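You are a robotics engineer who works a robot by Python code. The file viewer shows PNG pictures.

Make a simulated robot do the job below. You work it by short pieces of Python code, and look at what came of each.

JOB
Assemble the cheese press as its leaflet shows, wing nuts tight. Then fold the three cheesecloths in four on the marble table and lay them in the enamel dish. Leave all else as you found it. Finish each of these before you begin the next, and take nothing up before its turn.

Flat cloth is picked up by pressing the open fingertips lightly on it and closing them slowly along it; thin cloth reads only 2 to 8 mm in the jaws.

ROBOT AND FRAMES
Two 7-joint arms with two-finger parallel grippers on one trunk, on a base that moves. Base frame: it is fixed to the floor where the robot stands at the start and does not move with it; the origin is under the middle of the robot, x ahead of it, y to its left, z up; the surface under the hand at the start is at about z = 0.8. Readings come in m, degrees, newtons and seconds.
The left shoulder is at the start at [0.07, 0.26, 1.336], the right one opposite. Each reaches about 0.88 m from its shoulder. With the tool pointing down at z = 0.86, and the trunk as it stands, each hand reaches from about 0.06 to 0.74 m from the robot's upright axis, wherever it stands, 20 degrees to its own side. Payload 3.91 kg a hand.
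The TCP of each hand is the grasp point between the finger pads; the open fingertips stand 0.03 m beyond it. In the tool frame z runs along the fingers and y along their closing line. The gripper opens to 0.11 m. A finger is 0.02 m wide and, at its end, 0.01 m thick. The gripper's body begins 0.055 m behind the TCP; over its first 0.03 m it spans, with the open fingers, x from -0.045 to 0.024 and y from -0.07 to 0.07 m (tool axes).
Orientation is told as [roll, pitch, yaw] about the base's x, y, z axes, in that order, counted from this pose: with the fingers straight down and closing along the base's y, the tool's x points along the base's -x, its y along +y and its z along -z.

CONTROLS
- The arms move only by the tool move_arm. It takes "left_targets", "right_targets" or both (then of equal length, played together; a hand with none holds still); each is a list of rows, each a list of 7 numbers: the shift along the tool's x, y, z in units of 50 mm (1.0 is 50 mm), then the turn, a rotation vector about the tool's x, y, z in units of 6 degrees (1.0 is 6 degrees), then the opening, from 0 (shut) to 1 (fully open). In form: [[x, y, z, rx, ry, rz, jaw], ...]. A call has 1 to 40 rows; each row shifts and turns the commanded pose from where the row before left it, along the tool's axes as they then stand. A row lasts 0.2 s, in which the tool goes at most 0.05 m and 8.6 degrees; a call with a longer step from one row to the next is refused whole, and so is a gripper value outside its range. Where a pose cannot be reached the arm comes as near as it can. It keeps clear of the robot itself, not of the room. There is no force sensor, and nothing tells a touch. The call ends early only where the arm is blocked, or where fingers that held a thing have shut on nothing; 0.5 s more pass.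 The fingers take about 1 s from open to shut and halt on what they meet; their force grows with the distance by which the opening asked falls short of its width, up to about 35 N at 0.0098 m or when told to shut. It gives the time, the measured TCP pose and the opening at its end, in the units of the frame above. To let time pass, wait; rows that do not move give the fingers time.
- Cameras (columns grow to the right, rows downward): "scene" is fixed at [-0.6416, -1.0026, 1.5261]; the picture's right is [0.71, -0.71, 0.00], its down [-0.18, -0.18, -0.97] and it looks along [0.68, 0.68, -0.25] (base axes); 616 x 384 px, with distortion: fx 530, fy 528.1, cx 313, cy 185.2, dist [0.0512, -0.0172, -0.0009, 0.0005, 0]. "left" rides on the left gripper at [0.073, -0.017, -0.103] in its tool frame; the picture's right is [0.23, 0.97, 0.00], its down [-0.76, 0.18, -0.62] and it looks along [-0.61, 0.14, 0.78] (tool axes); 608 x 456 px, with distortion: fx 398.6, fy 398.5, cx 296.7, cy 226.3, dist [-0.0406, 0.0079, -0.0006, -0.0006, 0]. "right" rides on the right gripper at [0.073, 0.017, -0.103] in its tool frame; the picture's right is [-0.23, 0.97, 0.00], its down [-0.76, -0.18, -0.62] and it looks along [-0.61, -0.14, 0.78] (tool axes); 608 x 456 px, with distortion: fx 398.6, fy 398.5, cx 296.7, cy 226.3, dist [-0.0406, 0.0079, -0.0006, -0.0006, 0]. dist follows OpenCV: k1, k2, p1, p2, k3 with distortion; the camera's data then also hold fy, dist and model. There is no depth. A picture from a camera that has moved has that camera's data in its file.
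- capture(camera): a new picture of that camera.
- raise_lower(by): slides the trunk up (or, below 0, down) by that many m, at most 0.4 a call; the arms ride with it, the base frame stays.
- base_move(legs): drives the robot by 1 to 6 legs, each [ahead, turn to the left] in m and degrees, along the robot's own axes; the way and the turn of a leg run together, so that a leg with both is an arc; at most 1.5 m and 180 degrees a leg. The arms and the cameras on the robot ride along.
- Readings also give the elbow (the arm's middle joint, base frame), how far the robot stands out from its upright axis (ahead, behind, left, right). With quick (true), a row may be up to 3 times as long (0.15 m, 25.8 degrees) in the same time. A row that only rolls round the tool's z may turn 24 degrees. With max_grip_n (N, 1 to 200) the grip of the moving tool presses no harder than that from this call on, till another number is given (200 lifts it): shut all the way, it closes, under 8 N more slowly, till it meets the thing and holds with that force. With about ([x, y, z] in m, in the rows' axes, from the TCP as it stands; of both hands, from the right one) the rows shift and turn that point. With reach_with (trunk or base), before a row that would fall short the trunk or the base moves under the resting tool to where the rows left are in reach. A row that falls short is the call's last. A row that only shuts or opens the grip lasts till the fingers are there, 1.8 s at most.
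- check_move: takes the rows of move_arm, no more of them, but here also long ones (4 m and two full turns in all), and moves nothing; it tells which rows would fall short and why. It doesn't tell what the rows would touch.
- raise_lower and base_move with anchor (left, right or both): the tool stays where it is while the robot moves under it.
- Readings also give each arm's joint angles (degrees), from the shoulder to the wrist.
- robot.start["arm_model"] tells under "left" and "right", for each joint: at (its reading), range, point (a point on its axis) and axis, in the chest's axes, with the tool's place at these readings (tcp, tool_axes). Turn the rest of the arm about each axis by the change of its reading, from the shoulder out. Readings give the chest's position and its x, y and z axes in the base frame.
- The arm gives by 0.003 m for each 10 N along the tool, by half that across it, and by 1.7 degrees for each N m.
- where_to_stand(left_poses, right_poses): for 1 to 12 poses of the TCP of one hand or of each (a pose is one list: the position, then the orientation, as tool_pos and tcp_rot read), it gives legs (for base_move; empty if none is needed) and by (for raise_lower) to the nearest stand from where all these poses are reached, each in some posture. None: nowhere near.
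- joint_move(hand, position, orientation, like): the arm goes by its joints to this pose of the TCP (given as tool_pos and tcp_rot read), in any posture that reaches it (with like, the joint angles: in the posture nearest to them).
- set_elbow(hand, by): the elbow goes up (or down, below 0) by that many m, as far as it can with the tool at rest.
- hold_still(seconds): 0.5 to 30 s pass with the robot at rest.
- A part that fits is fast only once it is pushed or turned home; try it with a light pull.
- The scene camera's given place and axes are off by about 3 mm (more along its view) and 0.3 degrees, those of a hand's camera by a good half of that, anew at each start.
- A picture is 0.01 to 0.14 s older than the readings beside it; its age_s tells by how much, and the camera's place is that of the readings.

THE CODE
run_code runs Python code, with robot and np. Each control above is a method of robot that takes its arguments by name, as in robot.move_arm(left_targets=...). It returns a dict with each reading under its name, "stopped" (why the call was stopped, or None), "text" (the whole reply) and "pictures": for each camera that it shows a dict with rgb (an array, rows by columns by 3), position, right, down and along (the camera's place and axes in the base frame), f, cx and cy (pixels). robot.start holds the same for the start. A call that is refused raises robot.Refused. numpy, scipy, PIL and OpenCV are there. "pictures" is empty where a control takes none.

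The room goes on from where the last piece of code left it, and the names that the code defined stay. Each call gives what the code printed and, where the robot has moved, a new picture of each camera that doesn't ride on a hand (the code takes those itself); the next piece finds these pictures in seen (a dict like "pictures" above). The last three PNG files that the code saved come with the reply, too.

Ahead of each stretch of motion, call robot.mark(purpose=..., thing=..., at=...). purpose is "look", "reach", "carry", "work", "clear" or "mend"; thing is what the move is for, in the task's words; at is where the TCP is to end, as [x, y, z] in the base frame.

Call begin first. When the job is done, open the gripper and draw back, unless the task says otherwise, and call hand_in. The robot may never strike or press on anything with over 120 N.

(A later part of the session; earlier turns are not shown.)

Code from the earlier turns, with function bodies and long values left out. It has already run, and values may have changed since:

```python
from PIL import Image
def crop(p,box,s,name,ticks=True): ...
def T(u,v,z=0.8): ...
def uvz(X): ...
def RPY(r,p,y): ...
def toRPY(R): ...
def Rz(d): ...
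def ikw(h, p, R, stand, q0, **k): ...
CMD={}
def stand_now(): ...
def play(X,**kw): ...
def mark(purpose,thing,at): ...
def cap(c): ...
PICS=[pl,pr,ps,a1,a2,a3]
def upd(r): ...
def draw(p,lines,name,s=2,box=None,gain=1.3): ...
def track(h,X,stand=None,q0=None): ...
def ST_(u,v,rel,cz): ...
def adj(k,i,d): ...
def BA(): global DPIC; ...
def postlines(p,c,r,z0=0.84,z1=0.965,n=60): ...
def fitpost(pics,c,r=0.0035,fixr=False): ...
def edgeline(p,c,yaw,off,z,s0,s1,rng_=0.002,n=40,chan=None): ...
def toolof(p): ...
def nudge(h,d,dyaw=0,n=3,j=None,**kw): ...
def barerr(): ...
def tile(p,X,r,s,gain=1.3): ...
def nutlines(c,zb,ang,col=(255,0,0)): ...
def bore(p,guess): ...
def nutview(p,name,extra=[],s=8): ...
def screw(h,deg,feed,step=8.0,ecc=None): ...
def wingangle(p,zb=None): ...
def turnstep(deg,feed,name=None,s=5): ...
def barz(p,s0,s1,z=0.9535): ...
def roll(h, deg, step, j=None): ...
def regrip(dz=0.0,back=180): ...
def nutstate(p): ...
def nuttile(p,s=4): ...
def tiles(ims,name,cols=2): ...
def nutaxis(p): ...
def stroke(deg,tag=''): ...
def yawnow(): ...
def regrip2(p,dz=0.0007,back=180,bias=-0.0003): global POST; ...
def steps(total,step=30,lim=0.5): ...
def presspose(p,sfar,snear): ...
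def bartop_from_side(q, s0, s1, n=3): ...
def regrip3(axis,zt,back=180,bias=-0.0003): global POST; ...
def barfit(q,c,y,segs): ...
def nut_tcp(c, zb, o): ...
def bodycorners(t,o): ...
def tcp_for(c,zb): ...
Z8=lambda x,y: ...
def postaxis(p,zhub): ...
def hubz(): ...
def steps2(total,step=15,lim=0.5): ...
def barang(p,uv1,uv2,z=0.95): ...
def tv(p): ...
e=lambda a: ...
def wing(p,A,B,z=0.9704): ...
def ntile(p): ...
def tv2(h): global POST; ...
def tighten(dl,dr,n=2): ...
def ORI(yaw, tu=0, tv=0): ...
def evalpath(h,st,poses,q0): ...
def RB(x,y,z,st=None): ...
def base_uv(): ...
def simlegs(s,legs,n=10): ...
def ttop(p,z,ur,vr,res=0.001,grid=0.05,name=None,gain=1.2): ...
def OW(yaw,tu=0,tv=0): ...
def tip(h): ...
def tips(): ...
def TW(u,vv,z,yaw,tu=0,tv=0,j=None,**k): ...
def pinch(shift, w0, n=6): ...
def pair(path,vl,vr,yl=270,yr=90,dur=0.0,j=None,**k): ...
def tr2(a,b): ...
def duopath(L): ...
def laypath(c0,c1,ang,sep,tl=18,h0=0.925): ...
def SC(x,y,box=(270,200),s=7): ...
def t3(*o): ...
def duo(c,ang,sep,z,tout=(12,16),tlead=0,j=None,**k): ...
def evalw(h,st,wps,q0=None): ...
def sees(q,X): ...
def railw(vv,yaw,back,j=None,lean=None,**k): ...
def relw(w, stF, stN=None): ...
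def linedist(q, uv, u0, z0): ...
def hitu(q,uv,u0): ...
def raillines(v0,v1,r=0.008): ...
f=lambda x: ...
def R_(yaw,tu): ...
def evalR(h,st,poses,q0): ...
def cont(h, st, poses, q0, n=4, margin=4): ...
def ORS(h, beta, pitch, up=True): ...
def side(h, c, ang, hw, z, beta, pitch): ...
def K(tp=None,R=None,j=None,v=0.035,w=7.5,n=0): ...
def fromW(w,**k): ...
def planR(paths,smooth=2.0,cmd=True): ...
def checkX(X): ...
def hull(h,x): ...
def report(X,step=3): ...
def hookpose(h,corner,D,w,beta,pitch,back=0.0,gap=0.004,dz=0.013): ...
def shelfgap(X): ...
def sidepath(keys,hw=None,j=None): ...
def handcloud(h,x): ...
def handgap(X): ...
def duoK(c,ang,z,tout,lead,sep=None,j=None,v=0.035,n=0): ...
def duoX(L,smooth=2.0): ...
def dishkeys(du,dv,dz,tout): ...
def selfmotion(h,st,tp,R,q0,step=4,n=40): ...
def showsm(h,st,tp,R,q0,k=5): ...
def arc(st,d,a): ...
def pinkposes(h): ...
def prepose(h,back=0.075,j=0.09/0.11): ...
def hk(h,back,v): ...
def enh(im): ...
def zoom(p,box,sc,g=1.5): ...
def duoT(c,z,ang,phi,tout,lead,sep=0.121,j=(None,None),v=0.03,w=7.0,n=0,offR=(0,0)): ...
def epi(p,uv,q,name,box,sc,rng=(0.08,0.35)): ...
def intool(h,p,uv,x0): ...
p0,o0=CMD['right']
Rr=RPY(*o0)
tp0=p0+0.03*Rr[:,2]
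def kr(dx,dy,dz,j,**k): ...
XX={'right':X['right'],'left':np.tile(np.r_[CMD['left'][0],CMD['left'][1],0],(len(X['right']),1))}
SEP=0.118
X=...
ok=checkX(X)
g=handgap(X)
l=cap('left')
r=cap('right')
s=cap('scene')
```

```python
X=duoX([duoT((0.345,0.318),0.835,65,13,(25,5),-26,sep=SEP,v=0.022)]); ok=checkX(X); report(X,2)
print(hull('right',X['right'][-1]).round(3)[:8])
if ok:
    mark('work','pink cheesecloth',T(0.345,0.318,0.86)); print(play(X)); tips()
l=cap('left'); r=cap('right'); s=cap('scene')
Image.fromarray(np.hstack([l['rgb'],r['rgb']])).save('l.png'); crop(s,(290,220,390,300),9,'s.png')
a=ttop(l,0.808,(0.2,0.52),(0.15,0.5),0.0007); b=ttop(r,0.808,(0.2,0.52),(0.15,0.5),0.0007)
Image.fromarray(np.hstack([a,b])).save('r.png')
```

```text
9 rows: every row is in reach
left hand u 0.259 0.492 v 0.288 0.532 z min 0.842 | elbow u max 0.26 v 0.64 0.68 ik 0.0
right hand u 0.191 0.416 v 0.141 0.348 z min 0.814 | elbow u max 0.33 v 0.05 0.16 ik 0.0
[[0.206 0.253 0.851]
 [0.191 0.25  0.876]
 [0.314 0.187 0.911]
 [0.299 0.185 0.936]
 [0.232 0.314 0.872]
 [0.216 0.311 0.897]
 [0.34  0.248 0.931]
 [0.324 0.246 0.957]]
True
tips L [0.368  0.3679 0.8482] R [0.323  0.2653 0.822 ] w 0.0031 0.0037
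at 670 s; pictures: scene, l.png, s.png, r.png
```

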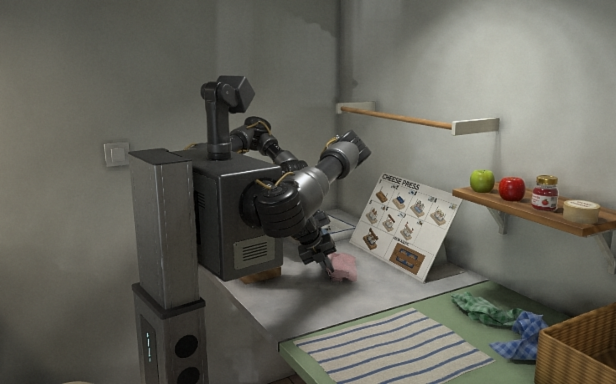

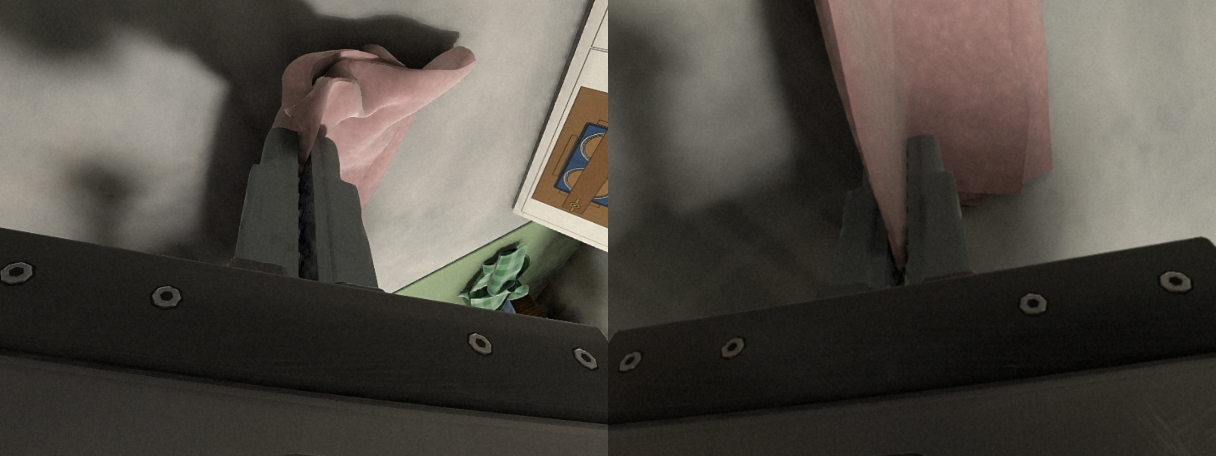

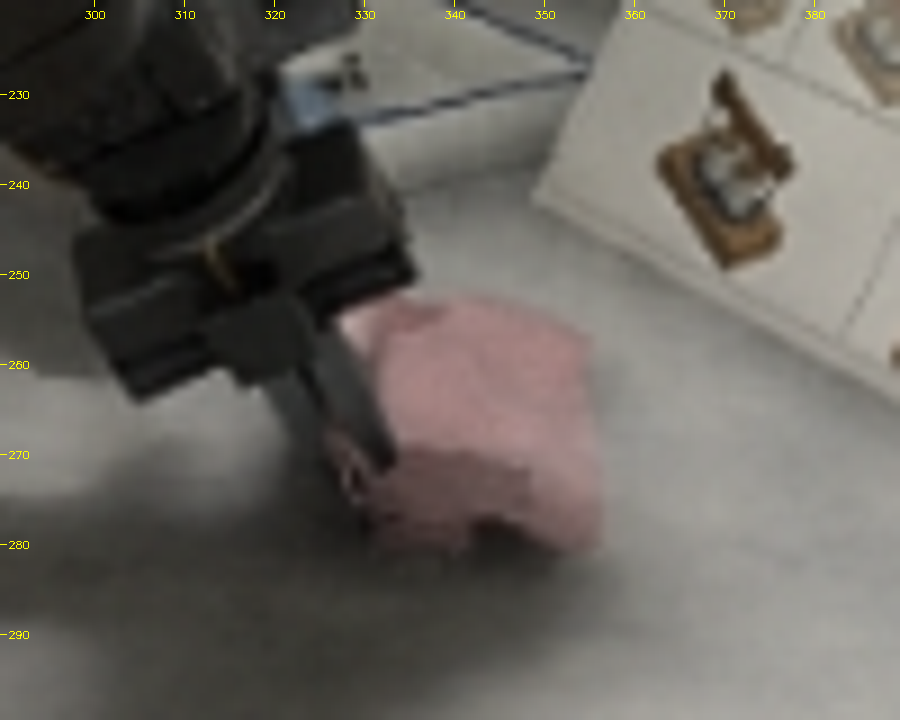

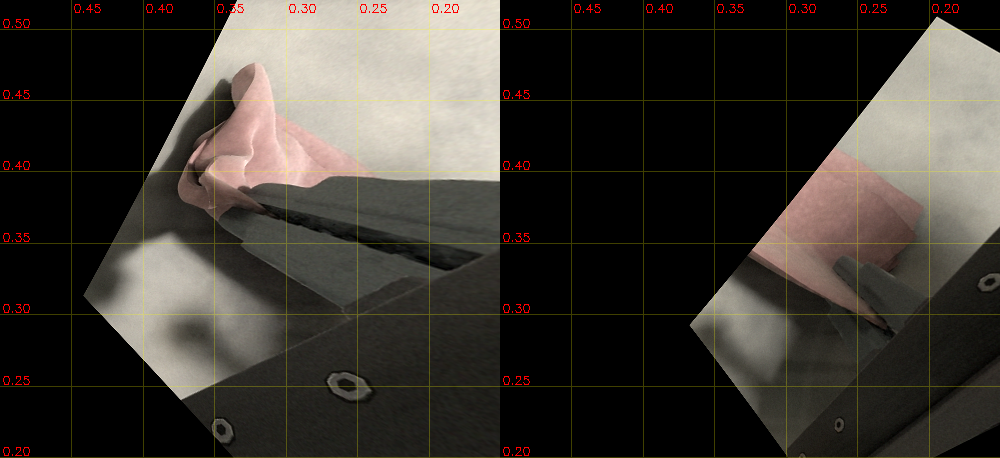

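```python
n2=e(155); cc=np.array([0.345,0.318])+0.032*n2
X=duoX([duoT(cc,0.828,65,9,(22,8),-26,sep=SEP,v=0.012)]); ok=checkX(X); report(X,2)
print(hull('right',X['right'][-1]).round(3)[:8],hull('left',X['left'][-1]).round(3)[:8])
if ok: print(play(X)); tips()
l=cap('left'); r=cap('right'); s=cap('scene')
Image.fromarray(np.hstack([zoom(l,(220,0,560,260),2),zoom(r,(200,0,540,260),2,2.0)])).save('l.png'); crop(s,(285,220,385,300),9,'s.png')
```

```text
5 rows: every row is in reach
left hand u 0.23 0.415 v 0.333 0.549 z min 0.831 | elbow u max 0.26 v 0.68 0.7 ik 0.0
right hand u 0.162 0.34 v 0.185 0.364 z min 0.812 | elbow u max 0.32 v 0.16 0.18 ik 0.0
[[0.177 0.264 0.849]
 [0.162 0.262 0.874]
 [0.287 0.202 0.909]
 [0.272 0.2   0.935]
 [0.201 0.325 0.868]
 [0.186 0.323 0.894]
 [0.311 0.264 0.929]
 [0.296 0.262 0.954]] [[0.238 0.412 0.89 ]
 [0.23  0.424 0.917]
 [0.348 0.35  0.951]
 [0.34  0.362 0.977]
 [0.276 0.468 0.877]
 [0.268 0.479 0.904]
 [0.386 0.406 0.938]
 [0.378 0.418 0.964]]
True
tips L [0.3387 0.3819 0.8377] R [0.2935 0.2784 0.8186] w 0.0031 0.0037
at 671 s; pictures: scene, l.png, s.png
```

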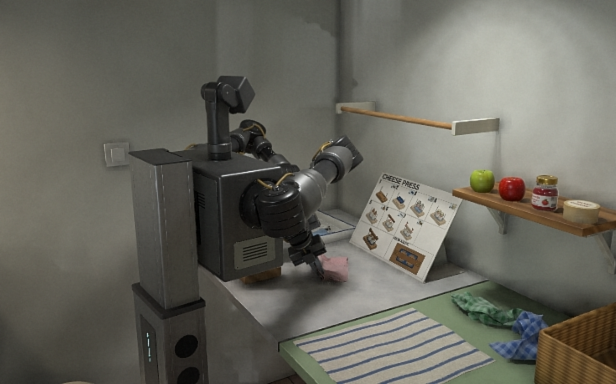

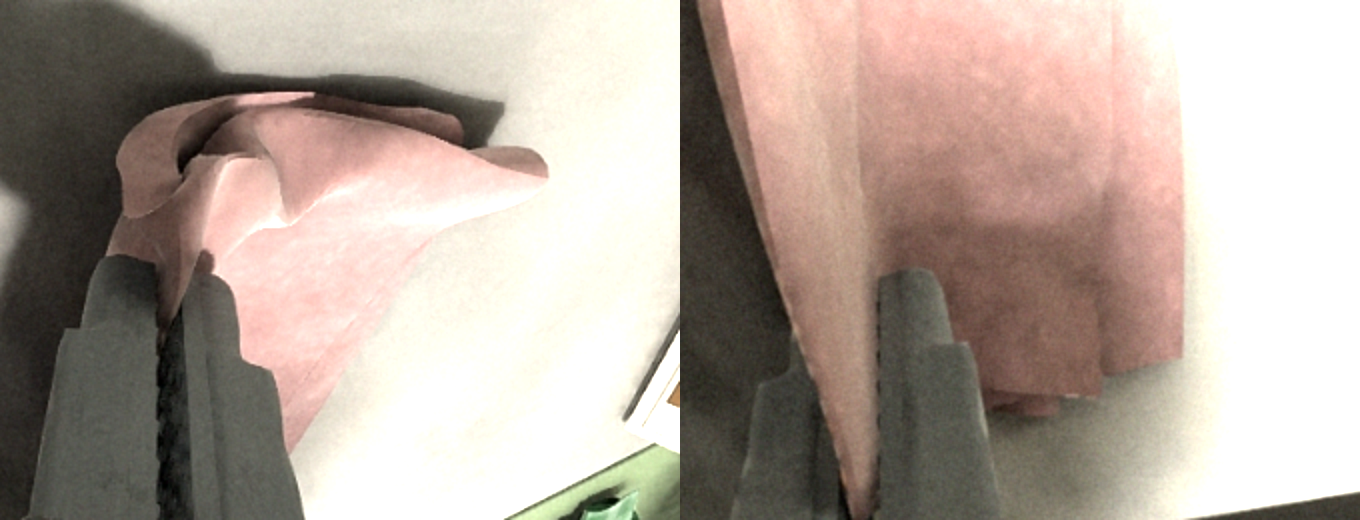

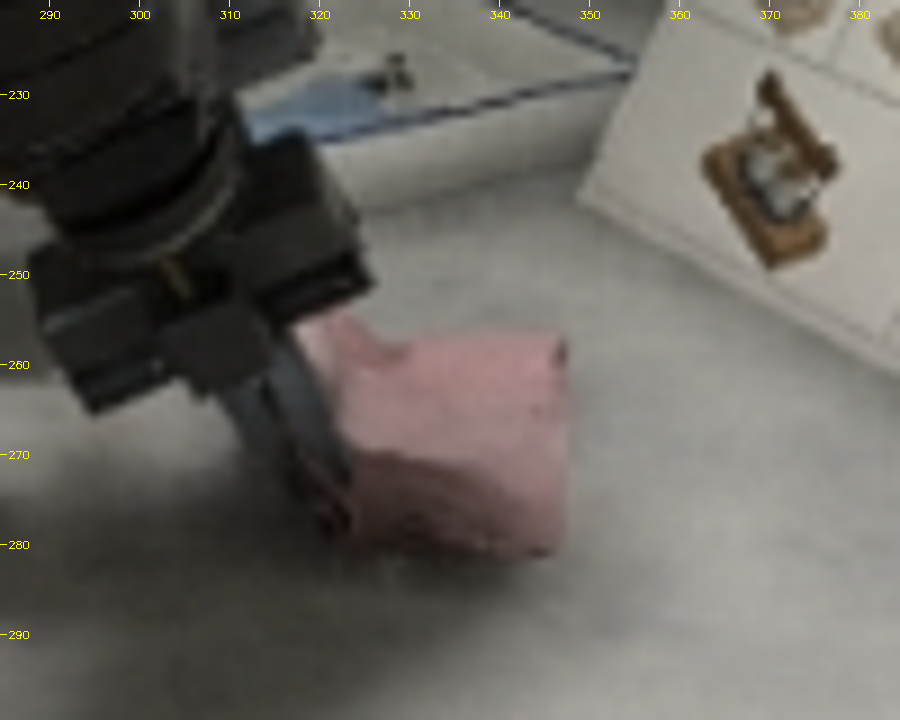

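```python
Ls=[p for p in PICS if p['cam']=='left']; Rs=[p for p in PICS if p['cam']=='right']
for i,(a_,b_) in enumerate(zip(Ls[::-1],Rs[::-1])):
    if abs(uvz(a_['tool'][0])[1]-0.745)<0.02 and a_['tool'][0][2]>0.96: print('white corner',t3((a_,(253,189)),(b_,(304,146))),'blue corner',t3((a_,(324,226)),(b_,(412,175)))); break
Xup=duoX([duoT((0.345,0.32),0.885,65,12,(24,6),-22,sep=SEP,v=0.025),duoT((0.39,0.29),0.99,65,14,(25,5),-12,sep=SEP,v=0.035)]); ok=checkX(Xup); report(Xup,2)
st=arc(tuple(base_uv()),0.05,31.5); print(st); stD=ST_(*st,1.155)
def dk(u,zr,lead,v=0.02,cv=None,j=(None,None),n=0): return duoT((u,(0.668+0.1*(u-0.48)) if cv is None else cv),zr+0.012,96,12,(23,7),lead,sep=SEP,v=v,j=j,n=n)
DK=[dk(0.45,0.975,-22,0.035,0.625),dk(0.548,0.945,-32,0.03),dk(0.552,0.912,-33),dk(0.520,0.894,-33),dk(0.489,0.867,-32),dk(0.475,0.842,-30,0.012)]
for i,h in enumerate(('left','right')):
    x=Xup[h][-1]; q=track(h,Xup[h])[-1][0]; q,e_,pts=ikw(h,x[:3],RPY(*x[3:6]),stand_now(),q)
    s0=stand_now(); loc=(pts-np.array([s0[0],s0[1],0]))@Rz(s0[2]); ptsD=loc@Rz(stD[2]).T+np.array([stD[0],stD[1],0]); print(h,[uvz(p).round(2) for p in ptsD][3:])
    evalR(h,stD,[(uvz(k[i]['tp']),k[i]['R']) for k in DK],q)
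    Hh=np.array([hull(h,np.r_[k[i]['tp']-0.03*k[i]['R'][:,2],toRPY(k[i]['R']),0]) for k in DK]); print('   hull v',Hh[...,1].min().round(3),Hh[...,1].max().round(3),'last',Hh[-1,:8].round(3).tolist())
```

```text
white corner (array([0.4503, 0.6223, 0.8263]), [0.0011, 0.0011]) blue corner (array([0.5279, 0.5883, 0.8312]), [0.0034, 0.0034])
9 rows: every row is in reach
left hand u 0.23 0.479 v 0.293 0.549 z min 0.831 | elbow u max 0.25 v 0.61 0.71 ik 0.0
right hand u 0.162 0.408 v 0.144 0.364 z min 0.812 | elbow u max 0.35 v -0.03 0.18 ik 0.001
(np.float64(-0.05470210303015441), np.float64(0.24183390305305932), np.float64(38.3))
left [array([0.04, 0.75, 1.35]), array([0.23, 0.64, 1.28]), array([0.27, 0.65, 1.22]), array([0.29, 0.64, 1.16])]
   l ok  [116, 9, -121, 74, -44, 29, 38] el [0.09 0.73 1.31] J5 [0.32 0.7  1.26] J6 [0.36 0.72 1.2 ]
   l ok  [104, -1, -127, 42, -34, 37, 26] el [0.15 0.7  1.23] J5 [0.38 0.74 1.2 ] J6 [0.43 0.77 1.16]
   l ok  [101, -1, -127, 42, -32, 35, 25] el [0.15 0.7  1.21] J5 [0.38 0.74 1.17] J6 [0.43 0.77 1.12]
   l ok  [102, 7, -123, 57, -32, 25, 26] el [0.12 0.74 1.22] J5 [0.35 0.75 1.16] J6 [0.4  0.77 1.1 ]
   l ok  [101, 11, -122, 66, -32, 19, 26] el [0.1  0.76 1.21] J5 [0.32 0.75 1.14] J6 [0.37 0.76 1.08]
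   l ok  [100, 12, -123, 68, -32, 17, 27] el [0.1  0.76 1.2 ] J5 [0.32 0.75 1.12] J6 [0.36 0.76 1.06]
   hull v 0.651 0.865 last [[0.363, 0.696, 0.912], [0.348, 0.701, 0.937], [0.485, 0.694, 0.98], [0.471, 0.699, 1.006], [0.369, 0.764, 0.902], [0.355, 0.769, 0.928], [0.491, 0.762, 0.97], [0.477, 0.767, 0.996]]
right [array([0.46, 0.26, 1.31]), array([0.29, 0.4 , 1.25]), array([0.3 , 0.42, 1.18]), array([0.31, 0.44, 1.13])]
   r ok  [112, 11, -106, 101, -71, -10, -56] el [0.47 0.27 1.29] J5 [0.37 0.47 1.24] J6 [0.38 0.49 1.17]
   r ok  [106, 7, -113, 80, -64, -17, -73] el [0.46 0.3  1.25] J5 [0.43 0.52 1.19] J6 [0.45 0.54 1.12]
   r ok  [103, 6, -115, 80, -61, -20, -73] el [0.46 0.3  1.23] J5 [0.43 0.52 1.16] J6 [0.45 0.54 1.09]
   r ok  [102, 5, -114, 84, -64, -24, -67] el [0.46 0.31 1.22] J5 [0.4  0.52 1.14] J6 [0.41 0.54 1.07]
   r ok  [99, 3, -114, 87, -65, -27, -62] el [0.45 0.32 1.2 ] J5 [0.38 0.53 1.12] J6 [0.39 0.54 1.04]
   r ok  [97, 3, -115, 87, -63, -27, -62] el [0.45 0.32 1.19] J5 [0.37 0.52 1.1 ] J6 [0.38 0.53 1.02]
   hull v 0.484 0.671 last [[0.388, 0.539, 0.863], [0.374, 0.529, 0.887], [0.51, 0.537, 0.931], [0.496, 0.527, 0.956], [0.377, 0.604, 0.884], [0.363, 0.594, 0.909], [0.499, 0.602, 0.953], [0.485, 0.592, 0.977]]
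at 671 s; pictures: scene
```

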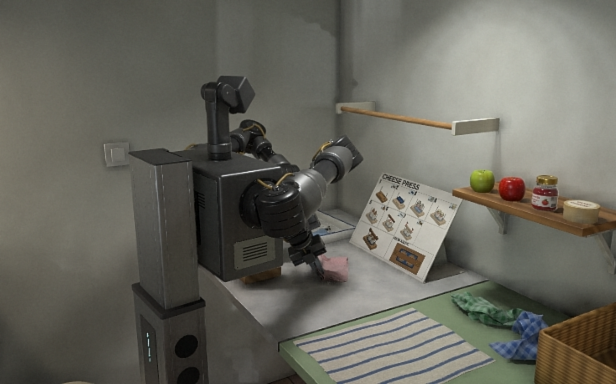

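```python
mark('carry','pink cheesecloth',T(0.46,0.667,0.88))
print(play(Xup)); tips()
r_=upd(robot.base_move(legs=[[0.05,31.5]])); CMD.clear(); print(r_['stopped'],base_uv()); tips()
X=duoX(DK); ok=checkX(X); report(X,2); print(handgap(X).min())
Hh=np.array([hull('right',a) for a in X['right']]).reshape(-1,3); m=Hh[:,0]>0.53; print('right hand beyond u=.53: min v',Hh[m,1].min().round(3))
l=cap('left'); r=cap('right')
Image.fromarray(np.hstack([l['rgb'],r['rgb']])).save('l.png')
a=ttop(l,0.822,(0.3,0.66),(0.48,0.9),0.0008); b=ttop(r,0.822,(0.3,0.66),(0.48,0.9),0.0008)
Image.fromarray(np.hstack([a,b])).save('r.png')
```

```text
True
tips L [0.413  0.3396 1.0037] R [0.3671 0.2375 0.9753] w 0.0031 0.0037
None [-0.051   0.2391 37.9   ]
tips L [0.3251 0.6063 1.0044] R [0.338  0.4947 0.9752] w 0.0031 0.0037
18 rows: every row is in reach
left hand u 0.232 0.562 v 0.574 0.864 z min 0.86 | elbow u max 0.15 v 0.7 0.76 ik 0.0
right hand u 0.246 0.58 v 0.41 0.671 z min 0.834 | elbow u max 0.45 v 0.25 0.33 ik 0.0
0.034
right hand beyond u=.53: min v 0.52
at 677 s; pictures: scene, l.png, r.png
```

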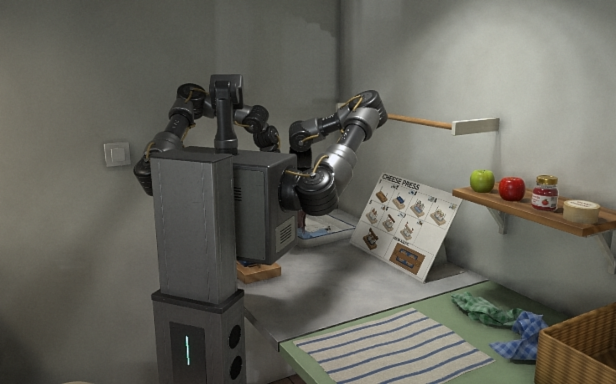

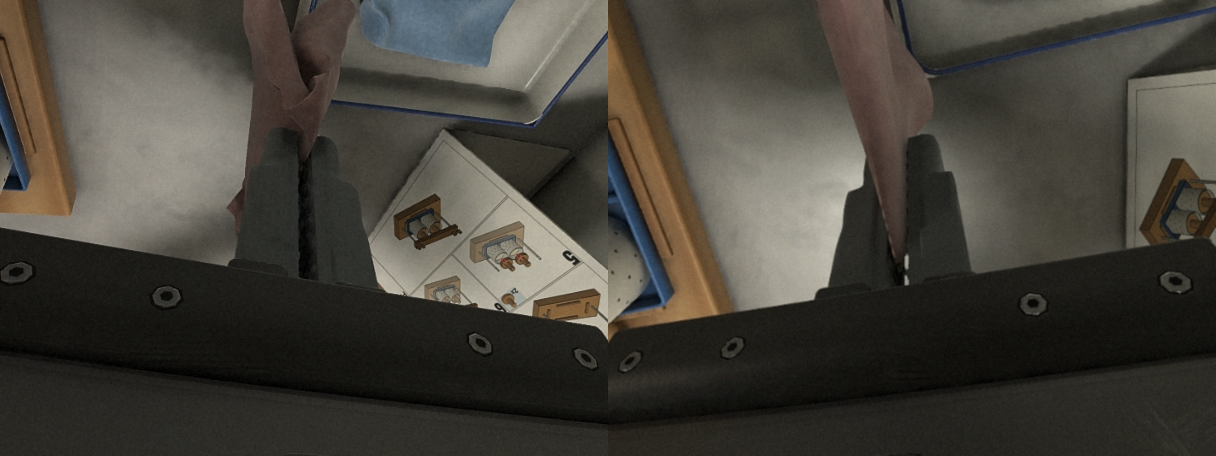

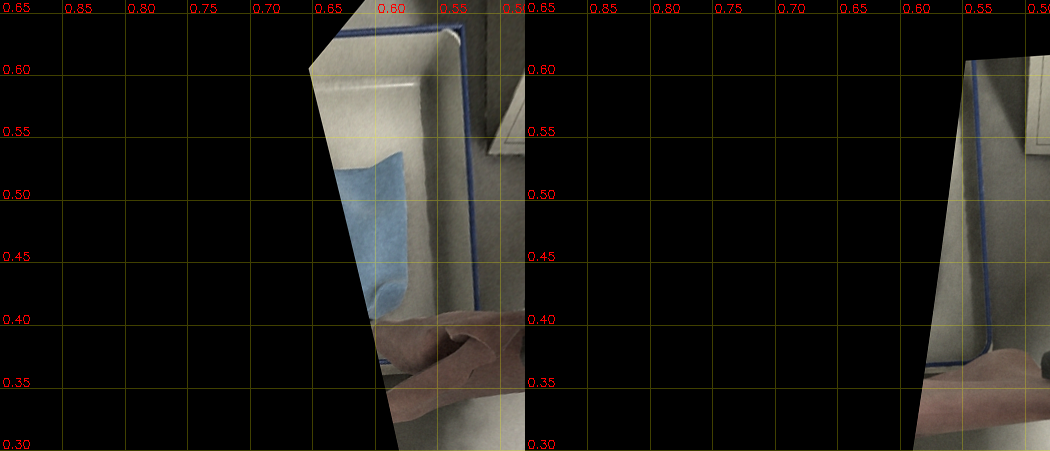

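```python
DK=[dk(0.45,0.98,-22,0.035,0.625),dk(0.548,0.955,-32,0.03),dk(0.555,0.915,-33),dk(0.522,0.896,-33),dk(0.489,0.869,-32),dk(0.472,0.843,-30,0.012)]
X=duoX(DK,smooth=1.5); ok=checkX(X)
if ok: print(play(X)); tips()
l=cap('left'); r=cap('right')
Image.fromarray(np.clip(np.hstack([l['rgb'],r['rgb']])*1.5,0,255).astype(np.uint8)).save('l.png')
a=ttop(l,0.826,(0.3,0.66),(0.48,0.9),0.0008,gain=1.5); b=ttop(r,0.826,(0.3,0.66),(0.48,0.9),0.0008,gain=1.5)
Image.fromarray(np.hstack([a,b])).save('r.png')
```

```text
18 rows: every row is in reach
True
tips L [0.466  0.7224 0.867 ] R [0.4784 0.6102 0.8432] w 0.0031 0.0037
at 681 s; pictures: scene, l.png, r.png
```

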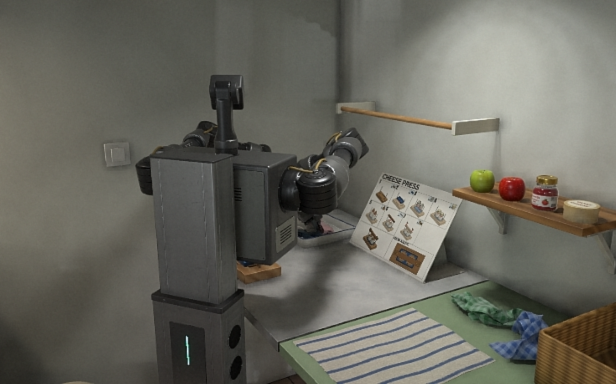

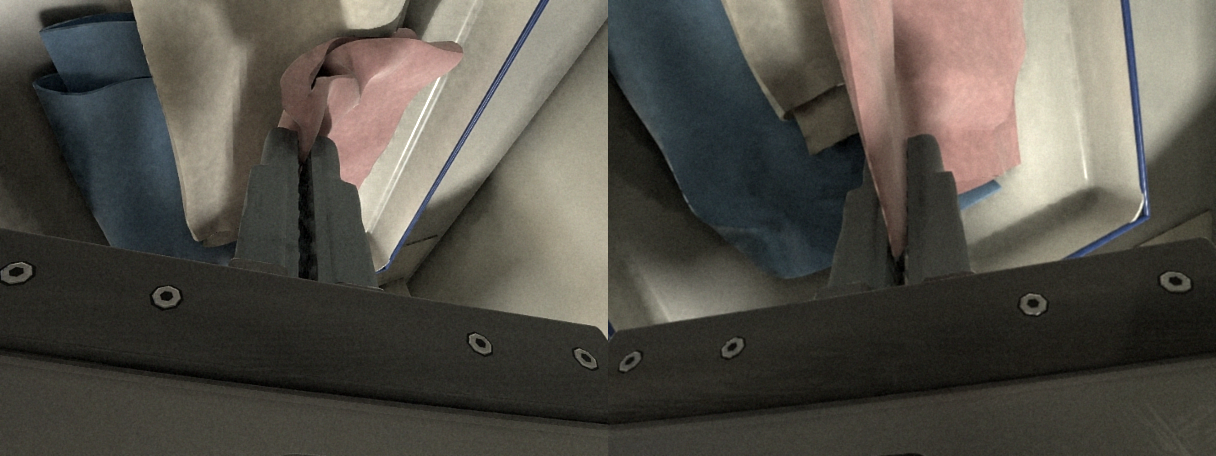

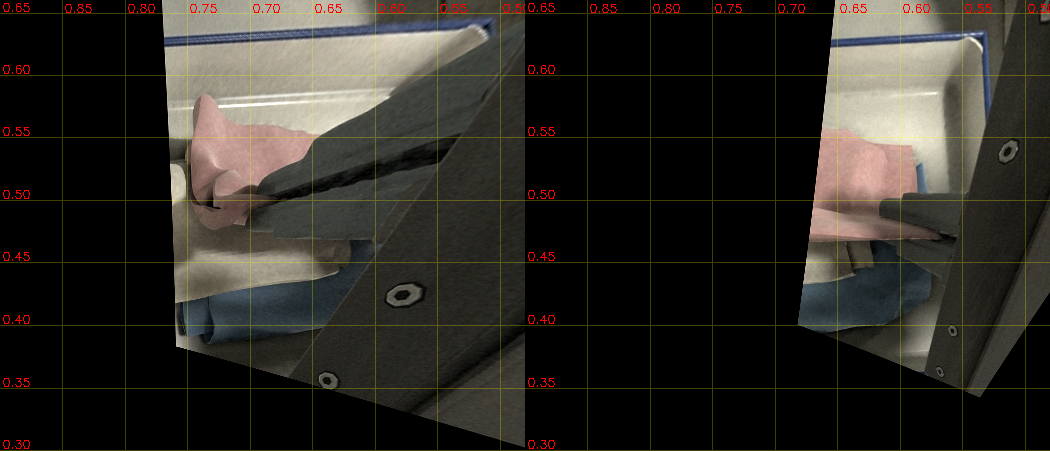

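```python
def dk2(u,zr,lead,phi,v,j,n=0,cv=0.667): return duoT((u,cv),zr+0.059*np.sin(np.radians(phi)),96,phi,(phi+11,19-phi),lead,sep=SEP,v=v,j=(j,j),n=n)
X=duoX([dk2(0.466,0.839,-30,7,0.008,0.0,n=1.5)],smooth=0.5); print(play(X))
ks=[dk2(0.464,0.840,-30,7,0.01,0.2,n=3),dk2(0.425,0.878,-30,7,0.016,0.25),dk2(0.405,0.975,-20,5,0.03,0.6,cv=0.665)]
X=duoX(ks,smooth=1.0); ok=checkX(X); report(X,2); print(handgap(X).min())
if ok:
    mark('clear','pink cheesecloth',T(0.395,0.665,1.008)); print(play(X)); tips()
l=cap('left'); r=cap('right'); s=cap('scene')
Image.fromarray(np.clip(np.hstack([l['rgb'],r['rgb']])*1.5,0,255).astype(np.uint8)).save('l.png')
a=ttop(l,0.83,(0.3,0.66),(0.48,0.9),0.0008,gain=1.5); b=ttop(r,0.83,(0.3,0.66),(0.48,0.9),0.0008,gain=1.5)
Image.fromarray(np.hstack([a,b])).save('r.png')
```

```text
True
11 rows: every row is in reach
left hand u 0.293 0.48 v 0.688 0.855 z min 0.843 | elbow u max 0.09 v 0.77 0.79 ik 0.0
right hand u 0.307 0.503 v 0.519 0.661 z min 0.828 | elbow u max 0.44 v 0.31 0.34 ik 0.0
0.044
True
tips L [0.3991 0.7225 0.9859] R [0.4111 0.6059 0.9756] w 0.066 0.0663
at 685 s; pictures: scene, l.png, r.png
```

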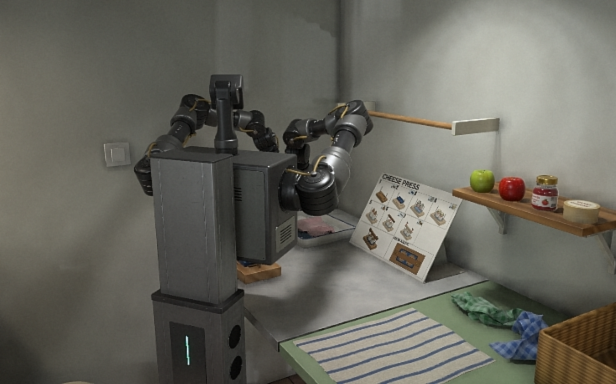

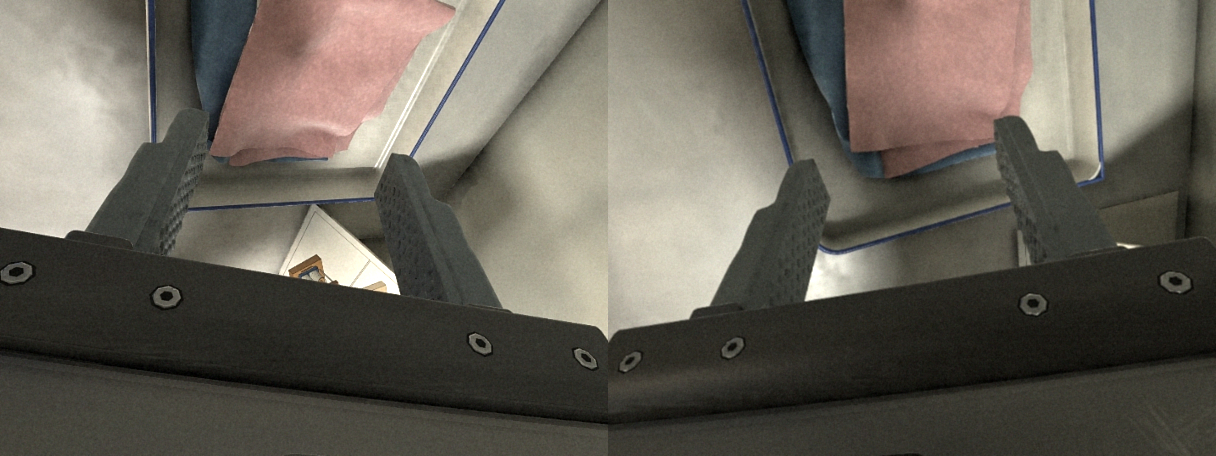

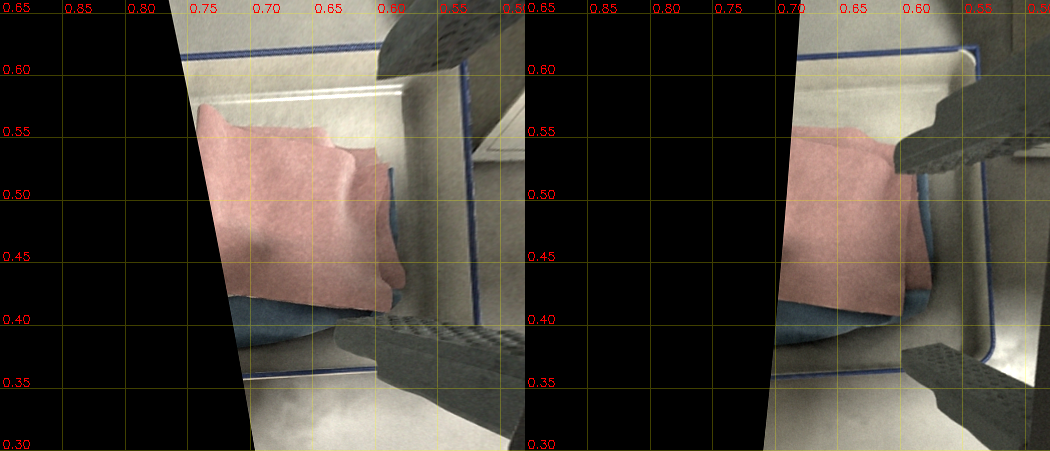

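```python
mark('clear','enamel dish',T(0.41,0.38,1.008))
r_=upd(robot.base_move(legs=[[-0.14,-24]])); CMD.clear(); print(r_['stopped'],base_uv()); tips()
s=cap('scene'); l=cap('left'); r=cap('right')
s0_=[p for p in PICS if p['cam']=='scene'][0]
first=robot.start['pictures']['scene']['rgb']
Image.fromarray(np.vstack([np.array(Image.fromarray(first[90:384,180:616]).resize((1308,882),Image.LANCZOS)),np.array(Image.fromarray(s['rgb'][90:384,180:616]).resize((1308,882),Image.LANCZOS))])).save('l.png')
crop(s,(200,190,370,295),8,'s.png')
Image.fromarray(np.hstack([l['rgb'],r['rgb']])).save('r.png')
```

```text
None [-0.1808  0.178  13.6   ]
tips L [0.4324 0.4344 0.9846] R [0.3956 0.3222 0.9743] w 0.066 0.0663
at 687 s; pictures: scene, l.png, s.png, r.png
```

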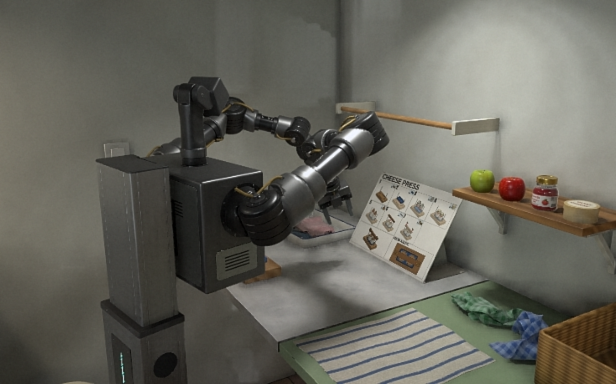

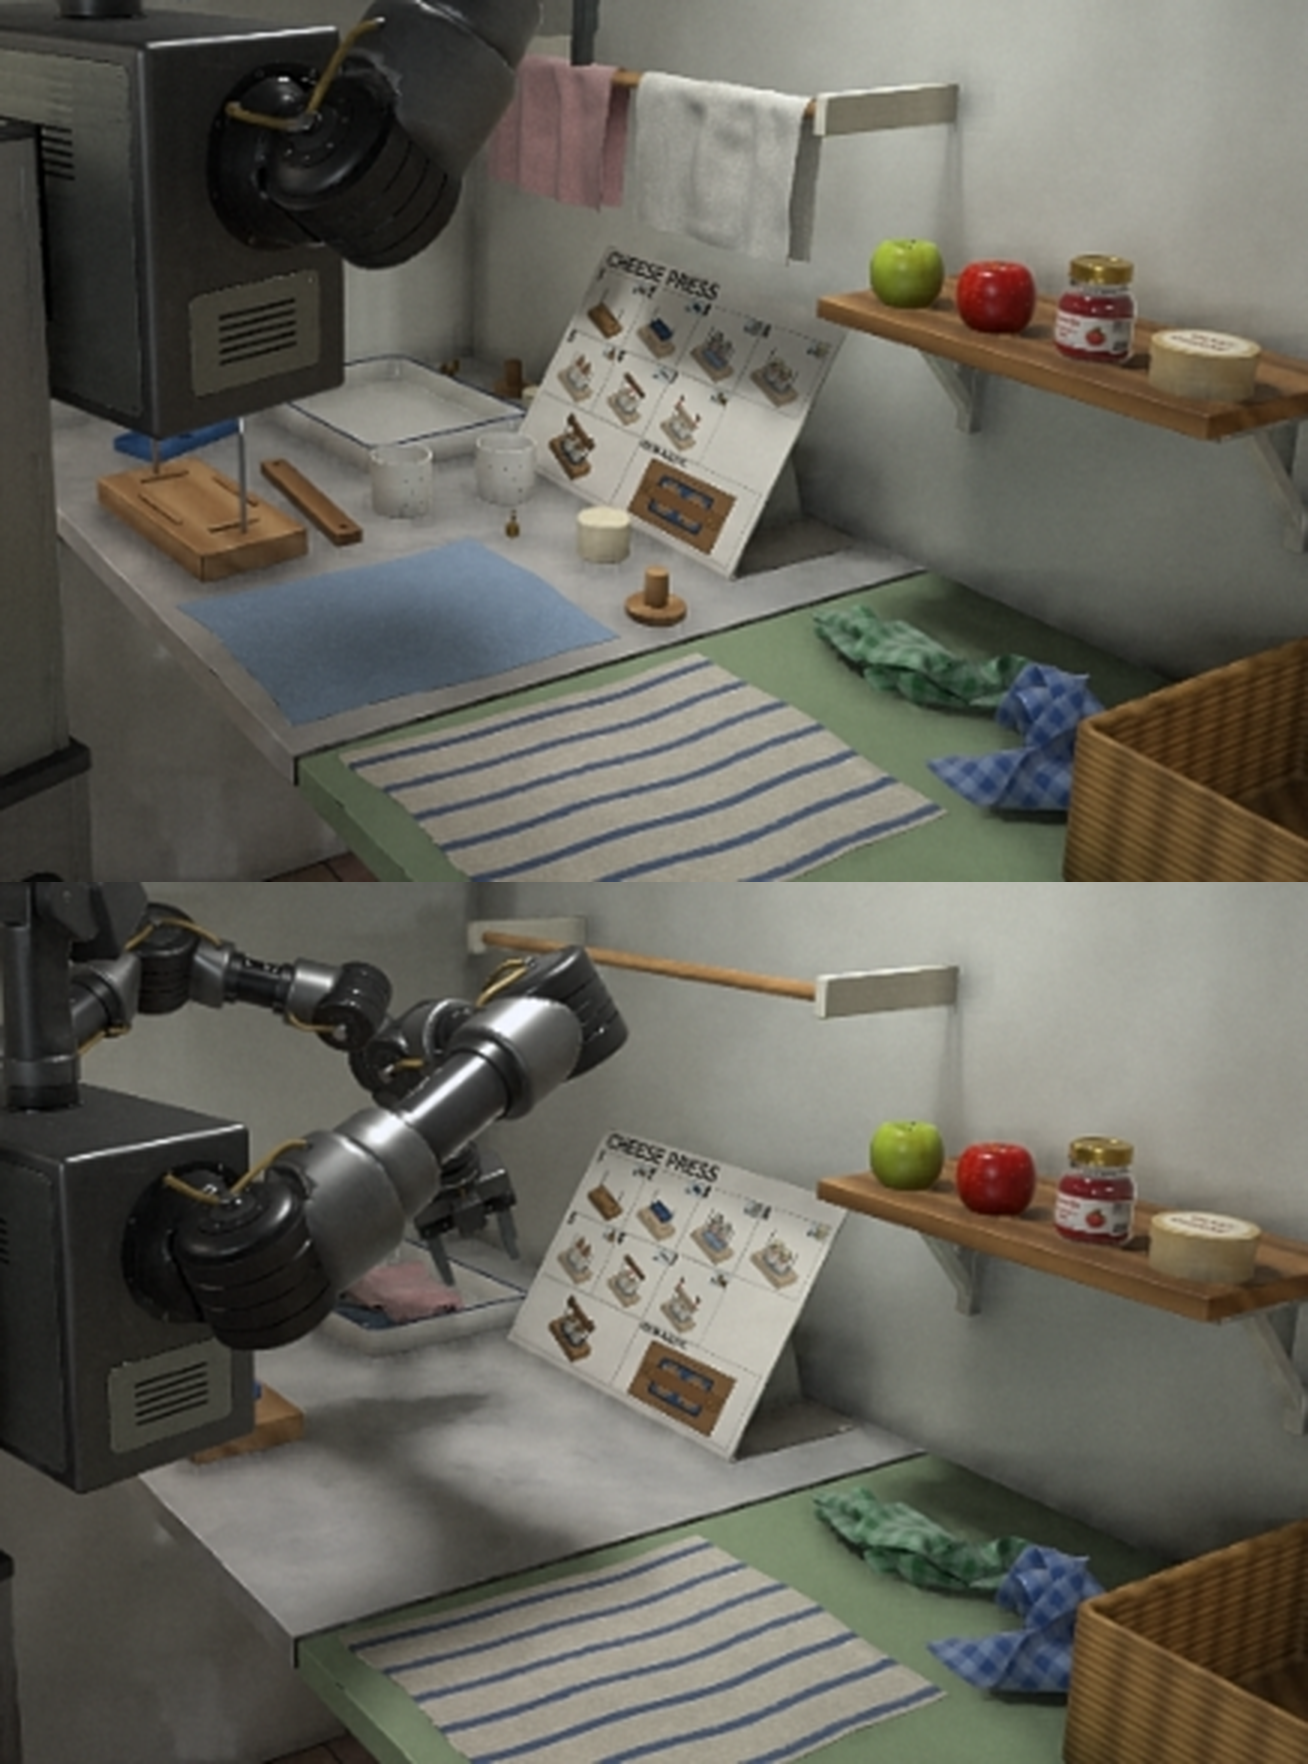

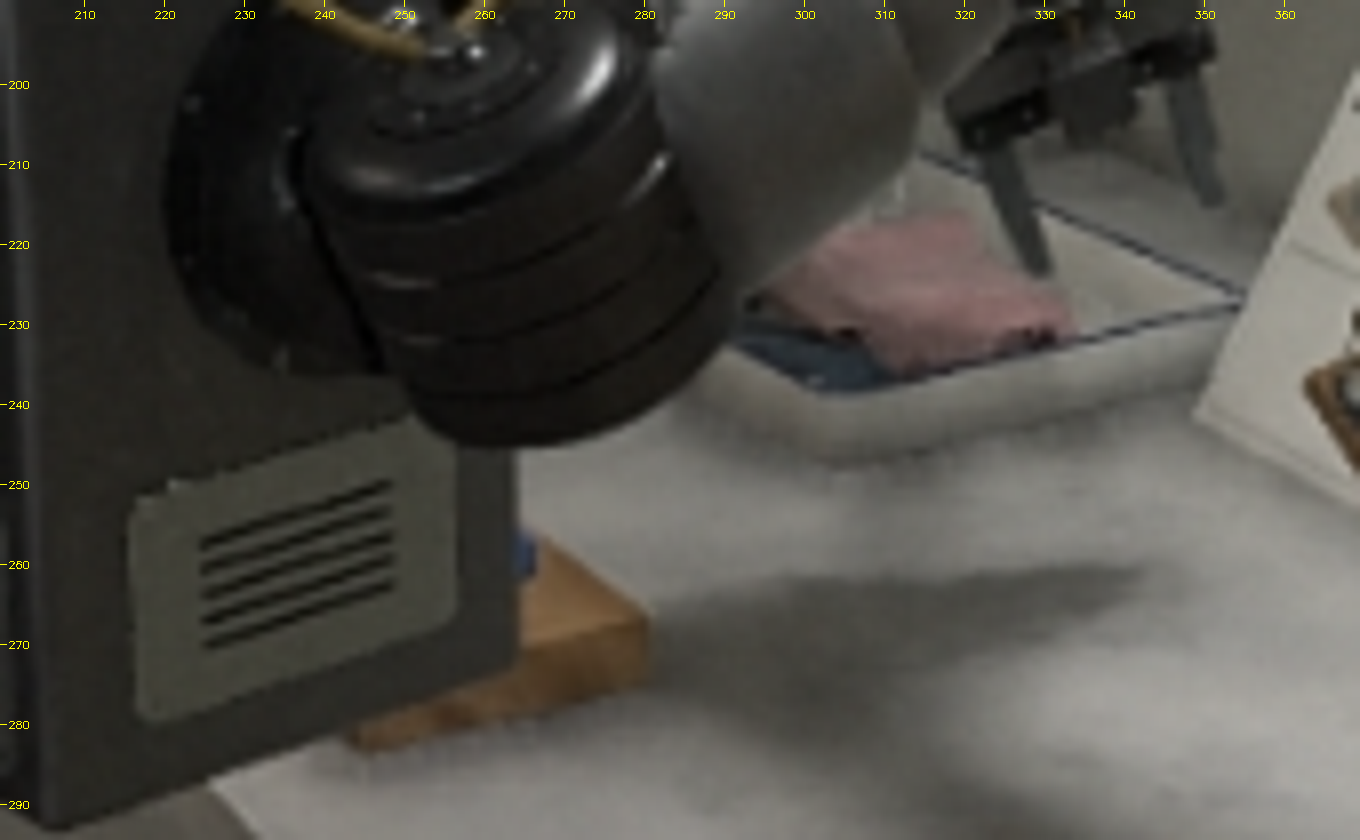

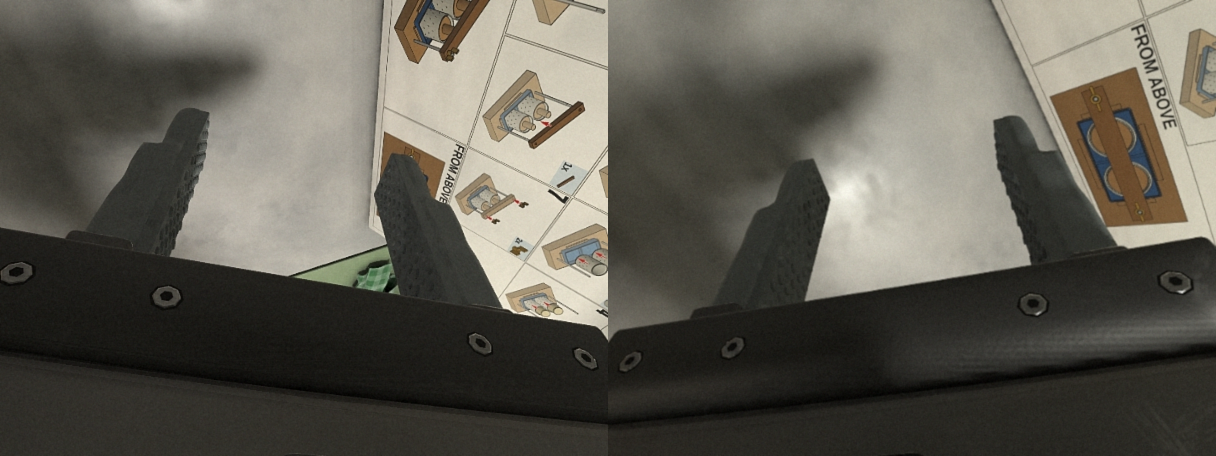

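```python
lp=[p for p in PICS if p['cam']=='left'][-2]; rp=[p for p in PICS if p['cam']=='right'][-2]
print('crease1 far corner',t3((lp,(454,10)),(s,(320.5,216.5))))
print('outer crease, hem end',t3((lp,(212,155)),(rp,(243,151))))
print('inner crease, hem end',t3((lp,(231,165)),(rp,(278,176))))
sp=[p for p in PICS if p['cam']=='scene']
print('press base change',np.abs(s['rgb'][262:286,262:284].astype(float)-sp[-4]['rgb'][262:286,262:284]).mean().round(1))
Image.fromarray(np.hstack([np.array(Image.fromarray(first[230:300,200:370]).resize((850,350),Image.BICUBIC)),np.array(Image.fromarray(s['rgb'][230:300,200:370]).resize((850,350),Image.BICUBIC))])).save('s.png')
```

```text
crease1 far corner (array([0.5707, 0.7415, 0.8363]), [0.001, 0.001])
outer crease, hem end (array([0.4074, 0.6011, 0.846 ]), [0.0015, 0.0015])
inner crease, hem end (array([0.4312, 0.5768, 0.8303]), [0.001, 0.001])
press base change 38.1
at 687 s; pictures: s.png
```

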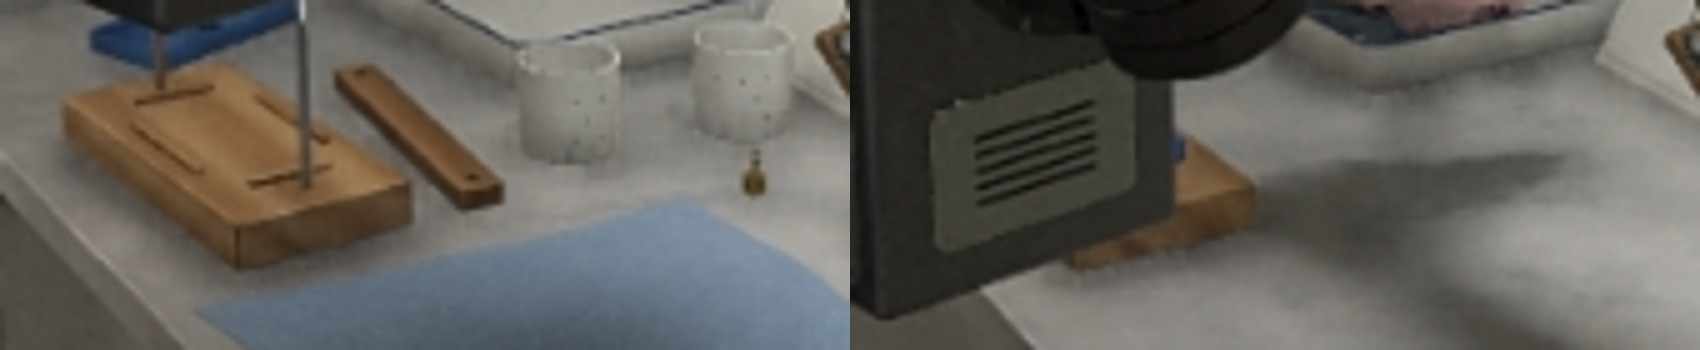

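Request:
hand_in()

```text
Handed in.
```

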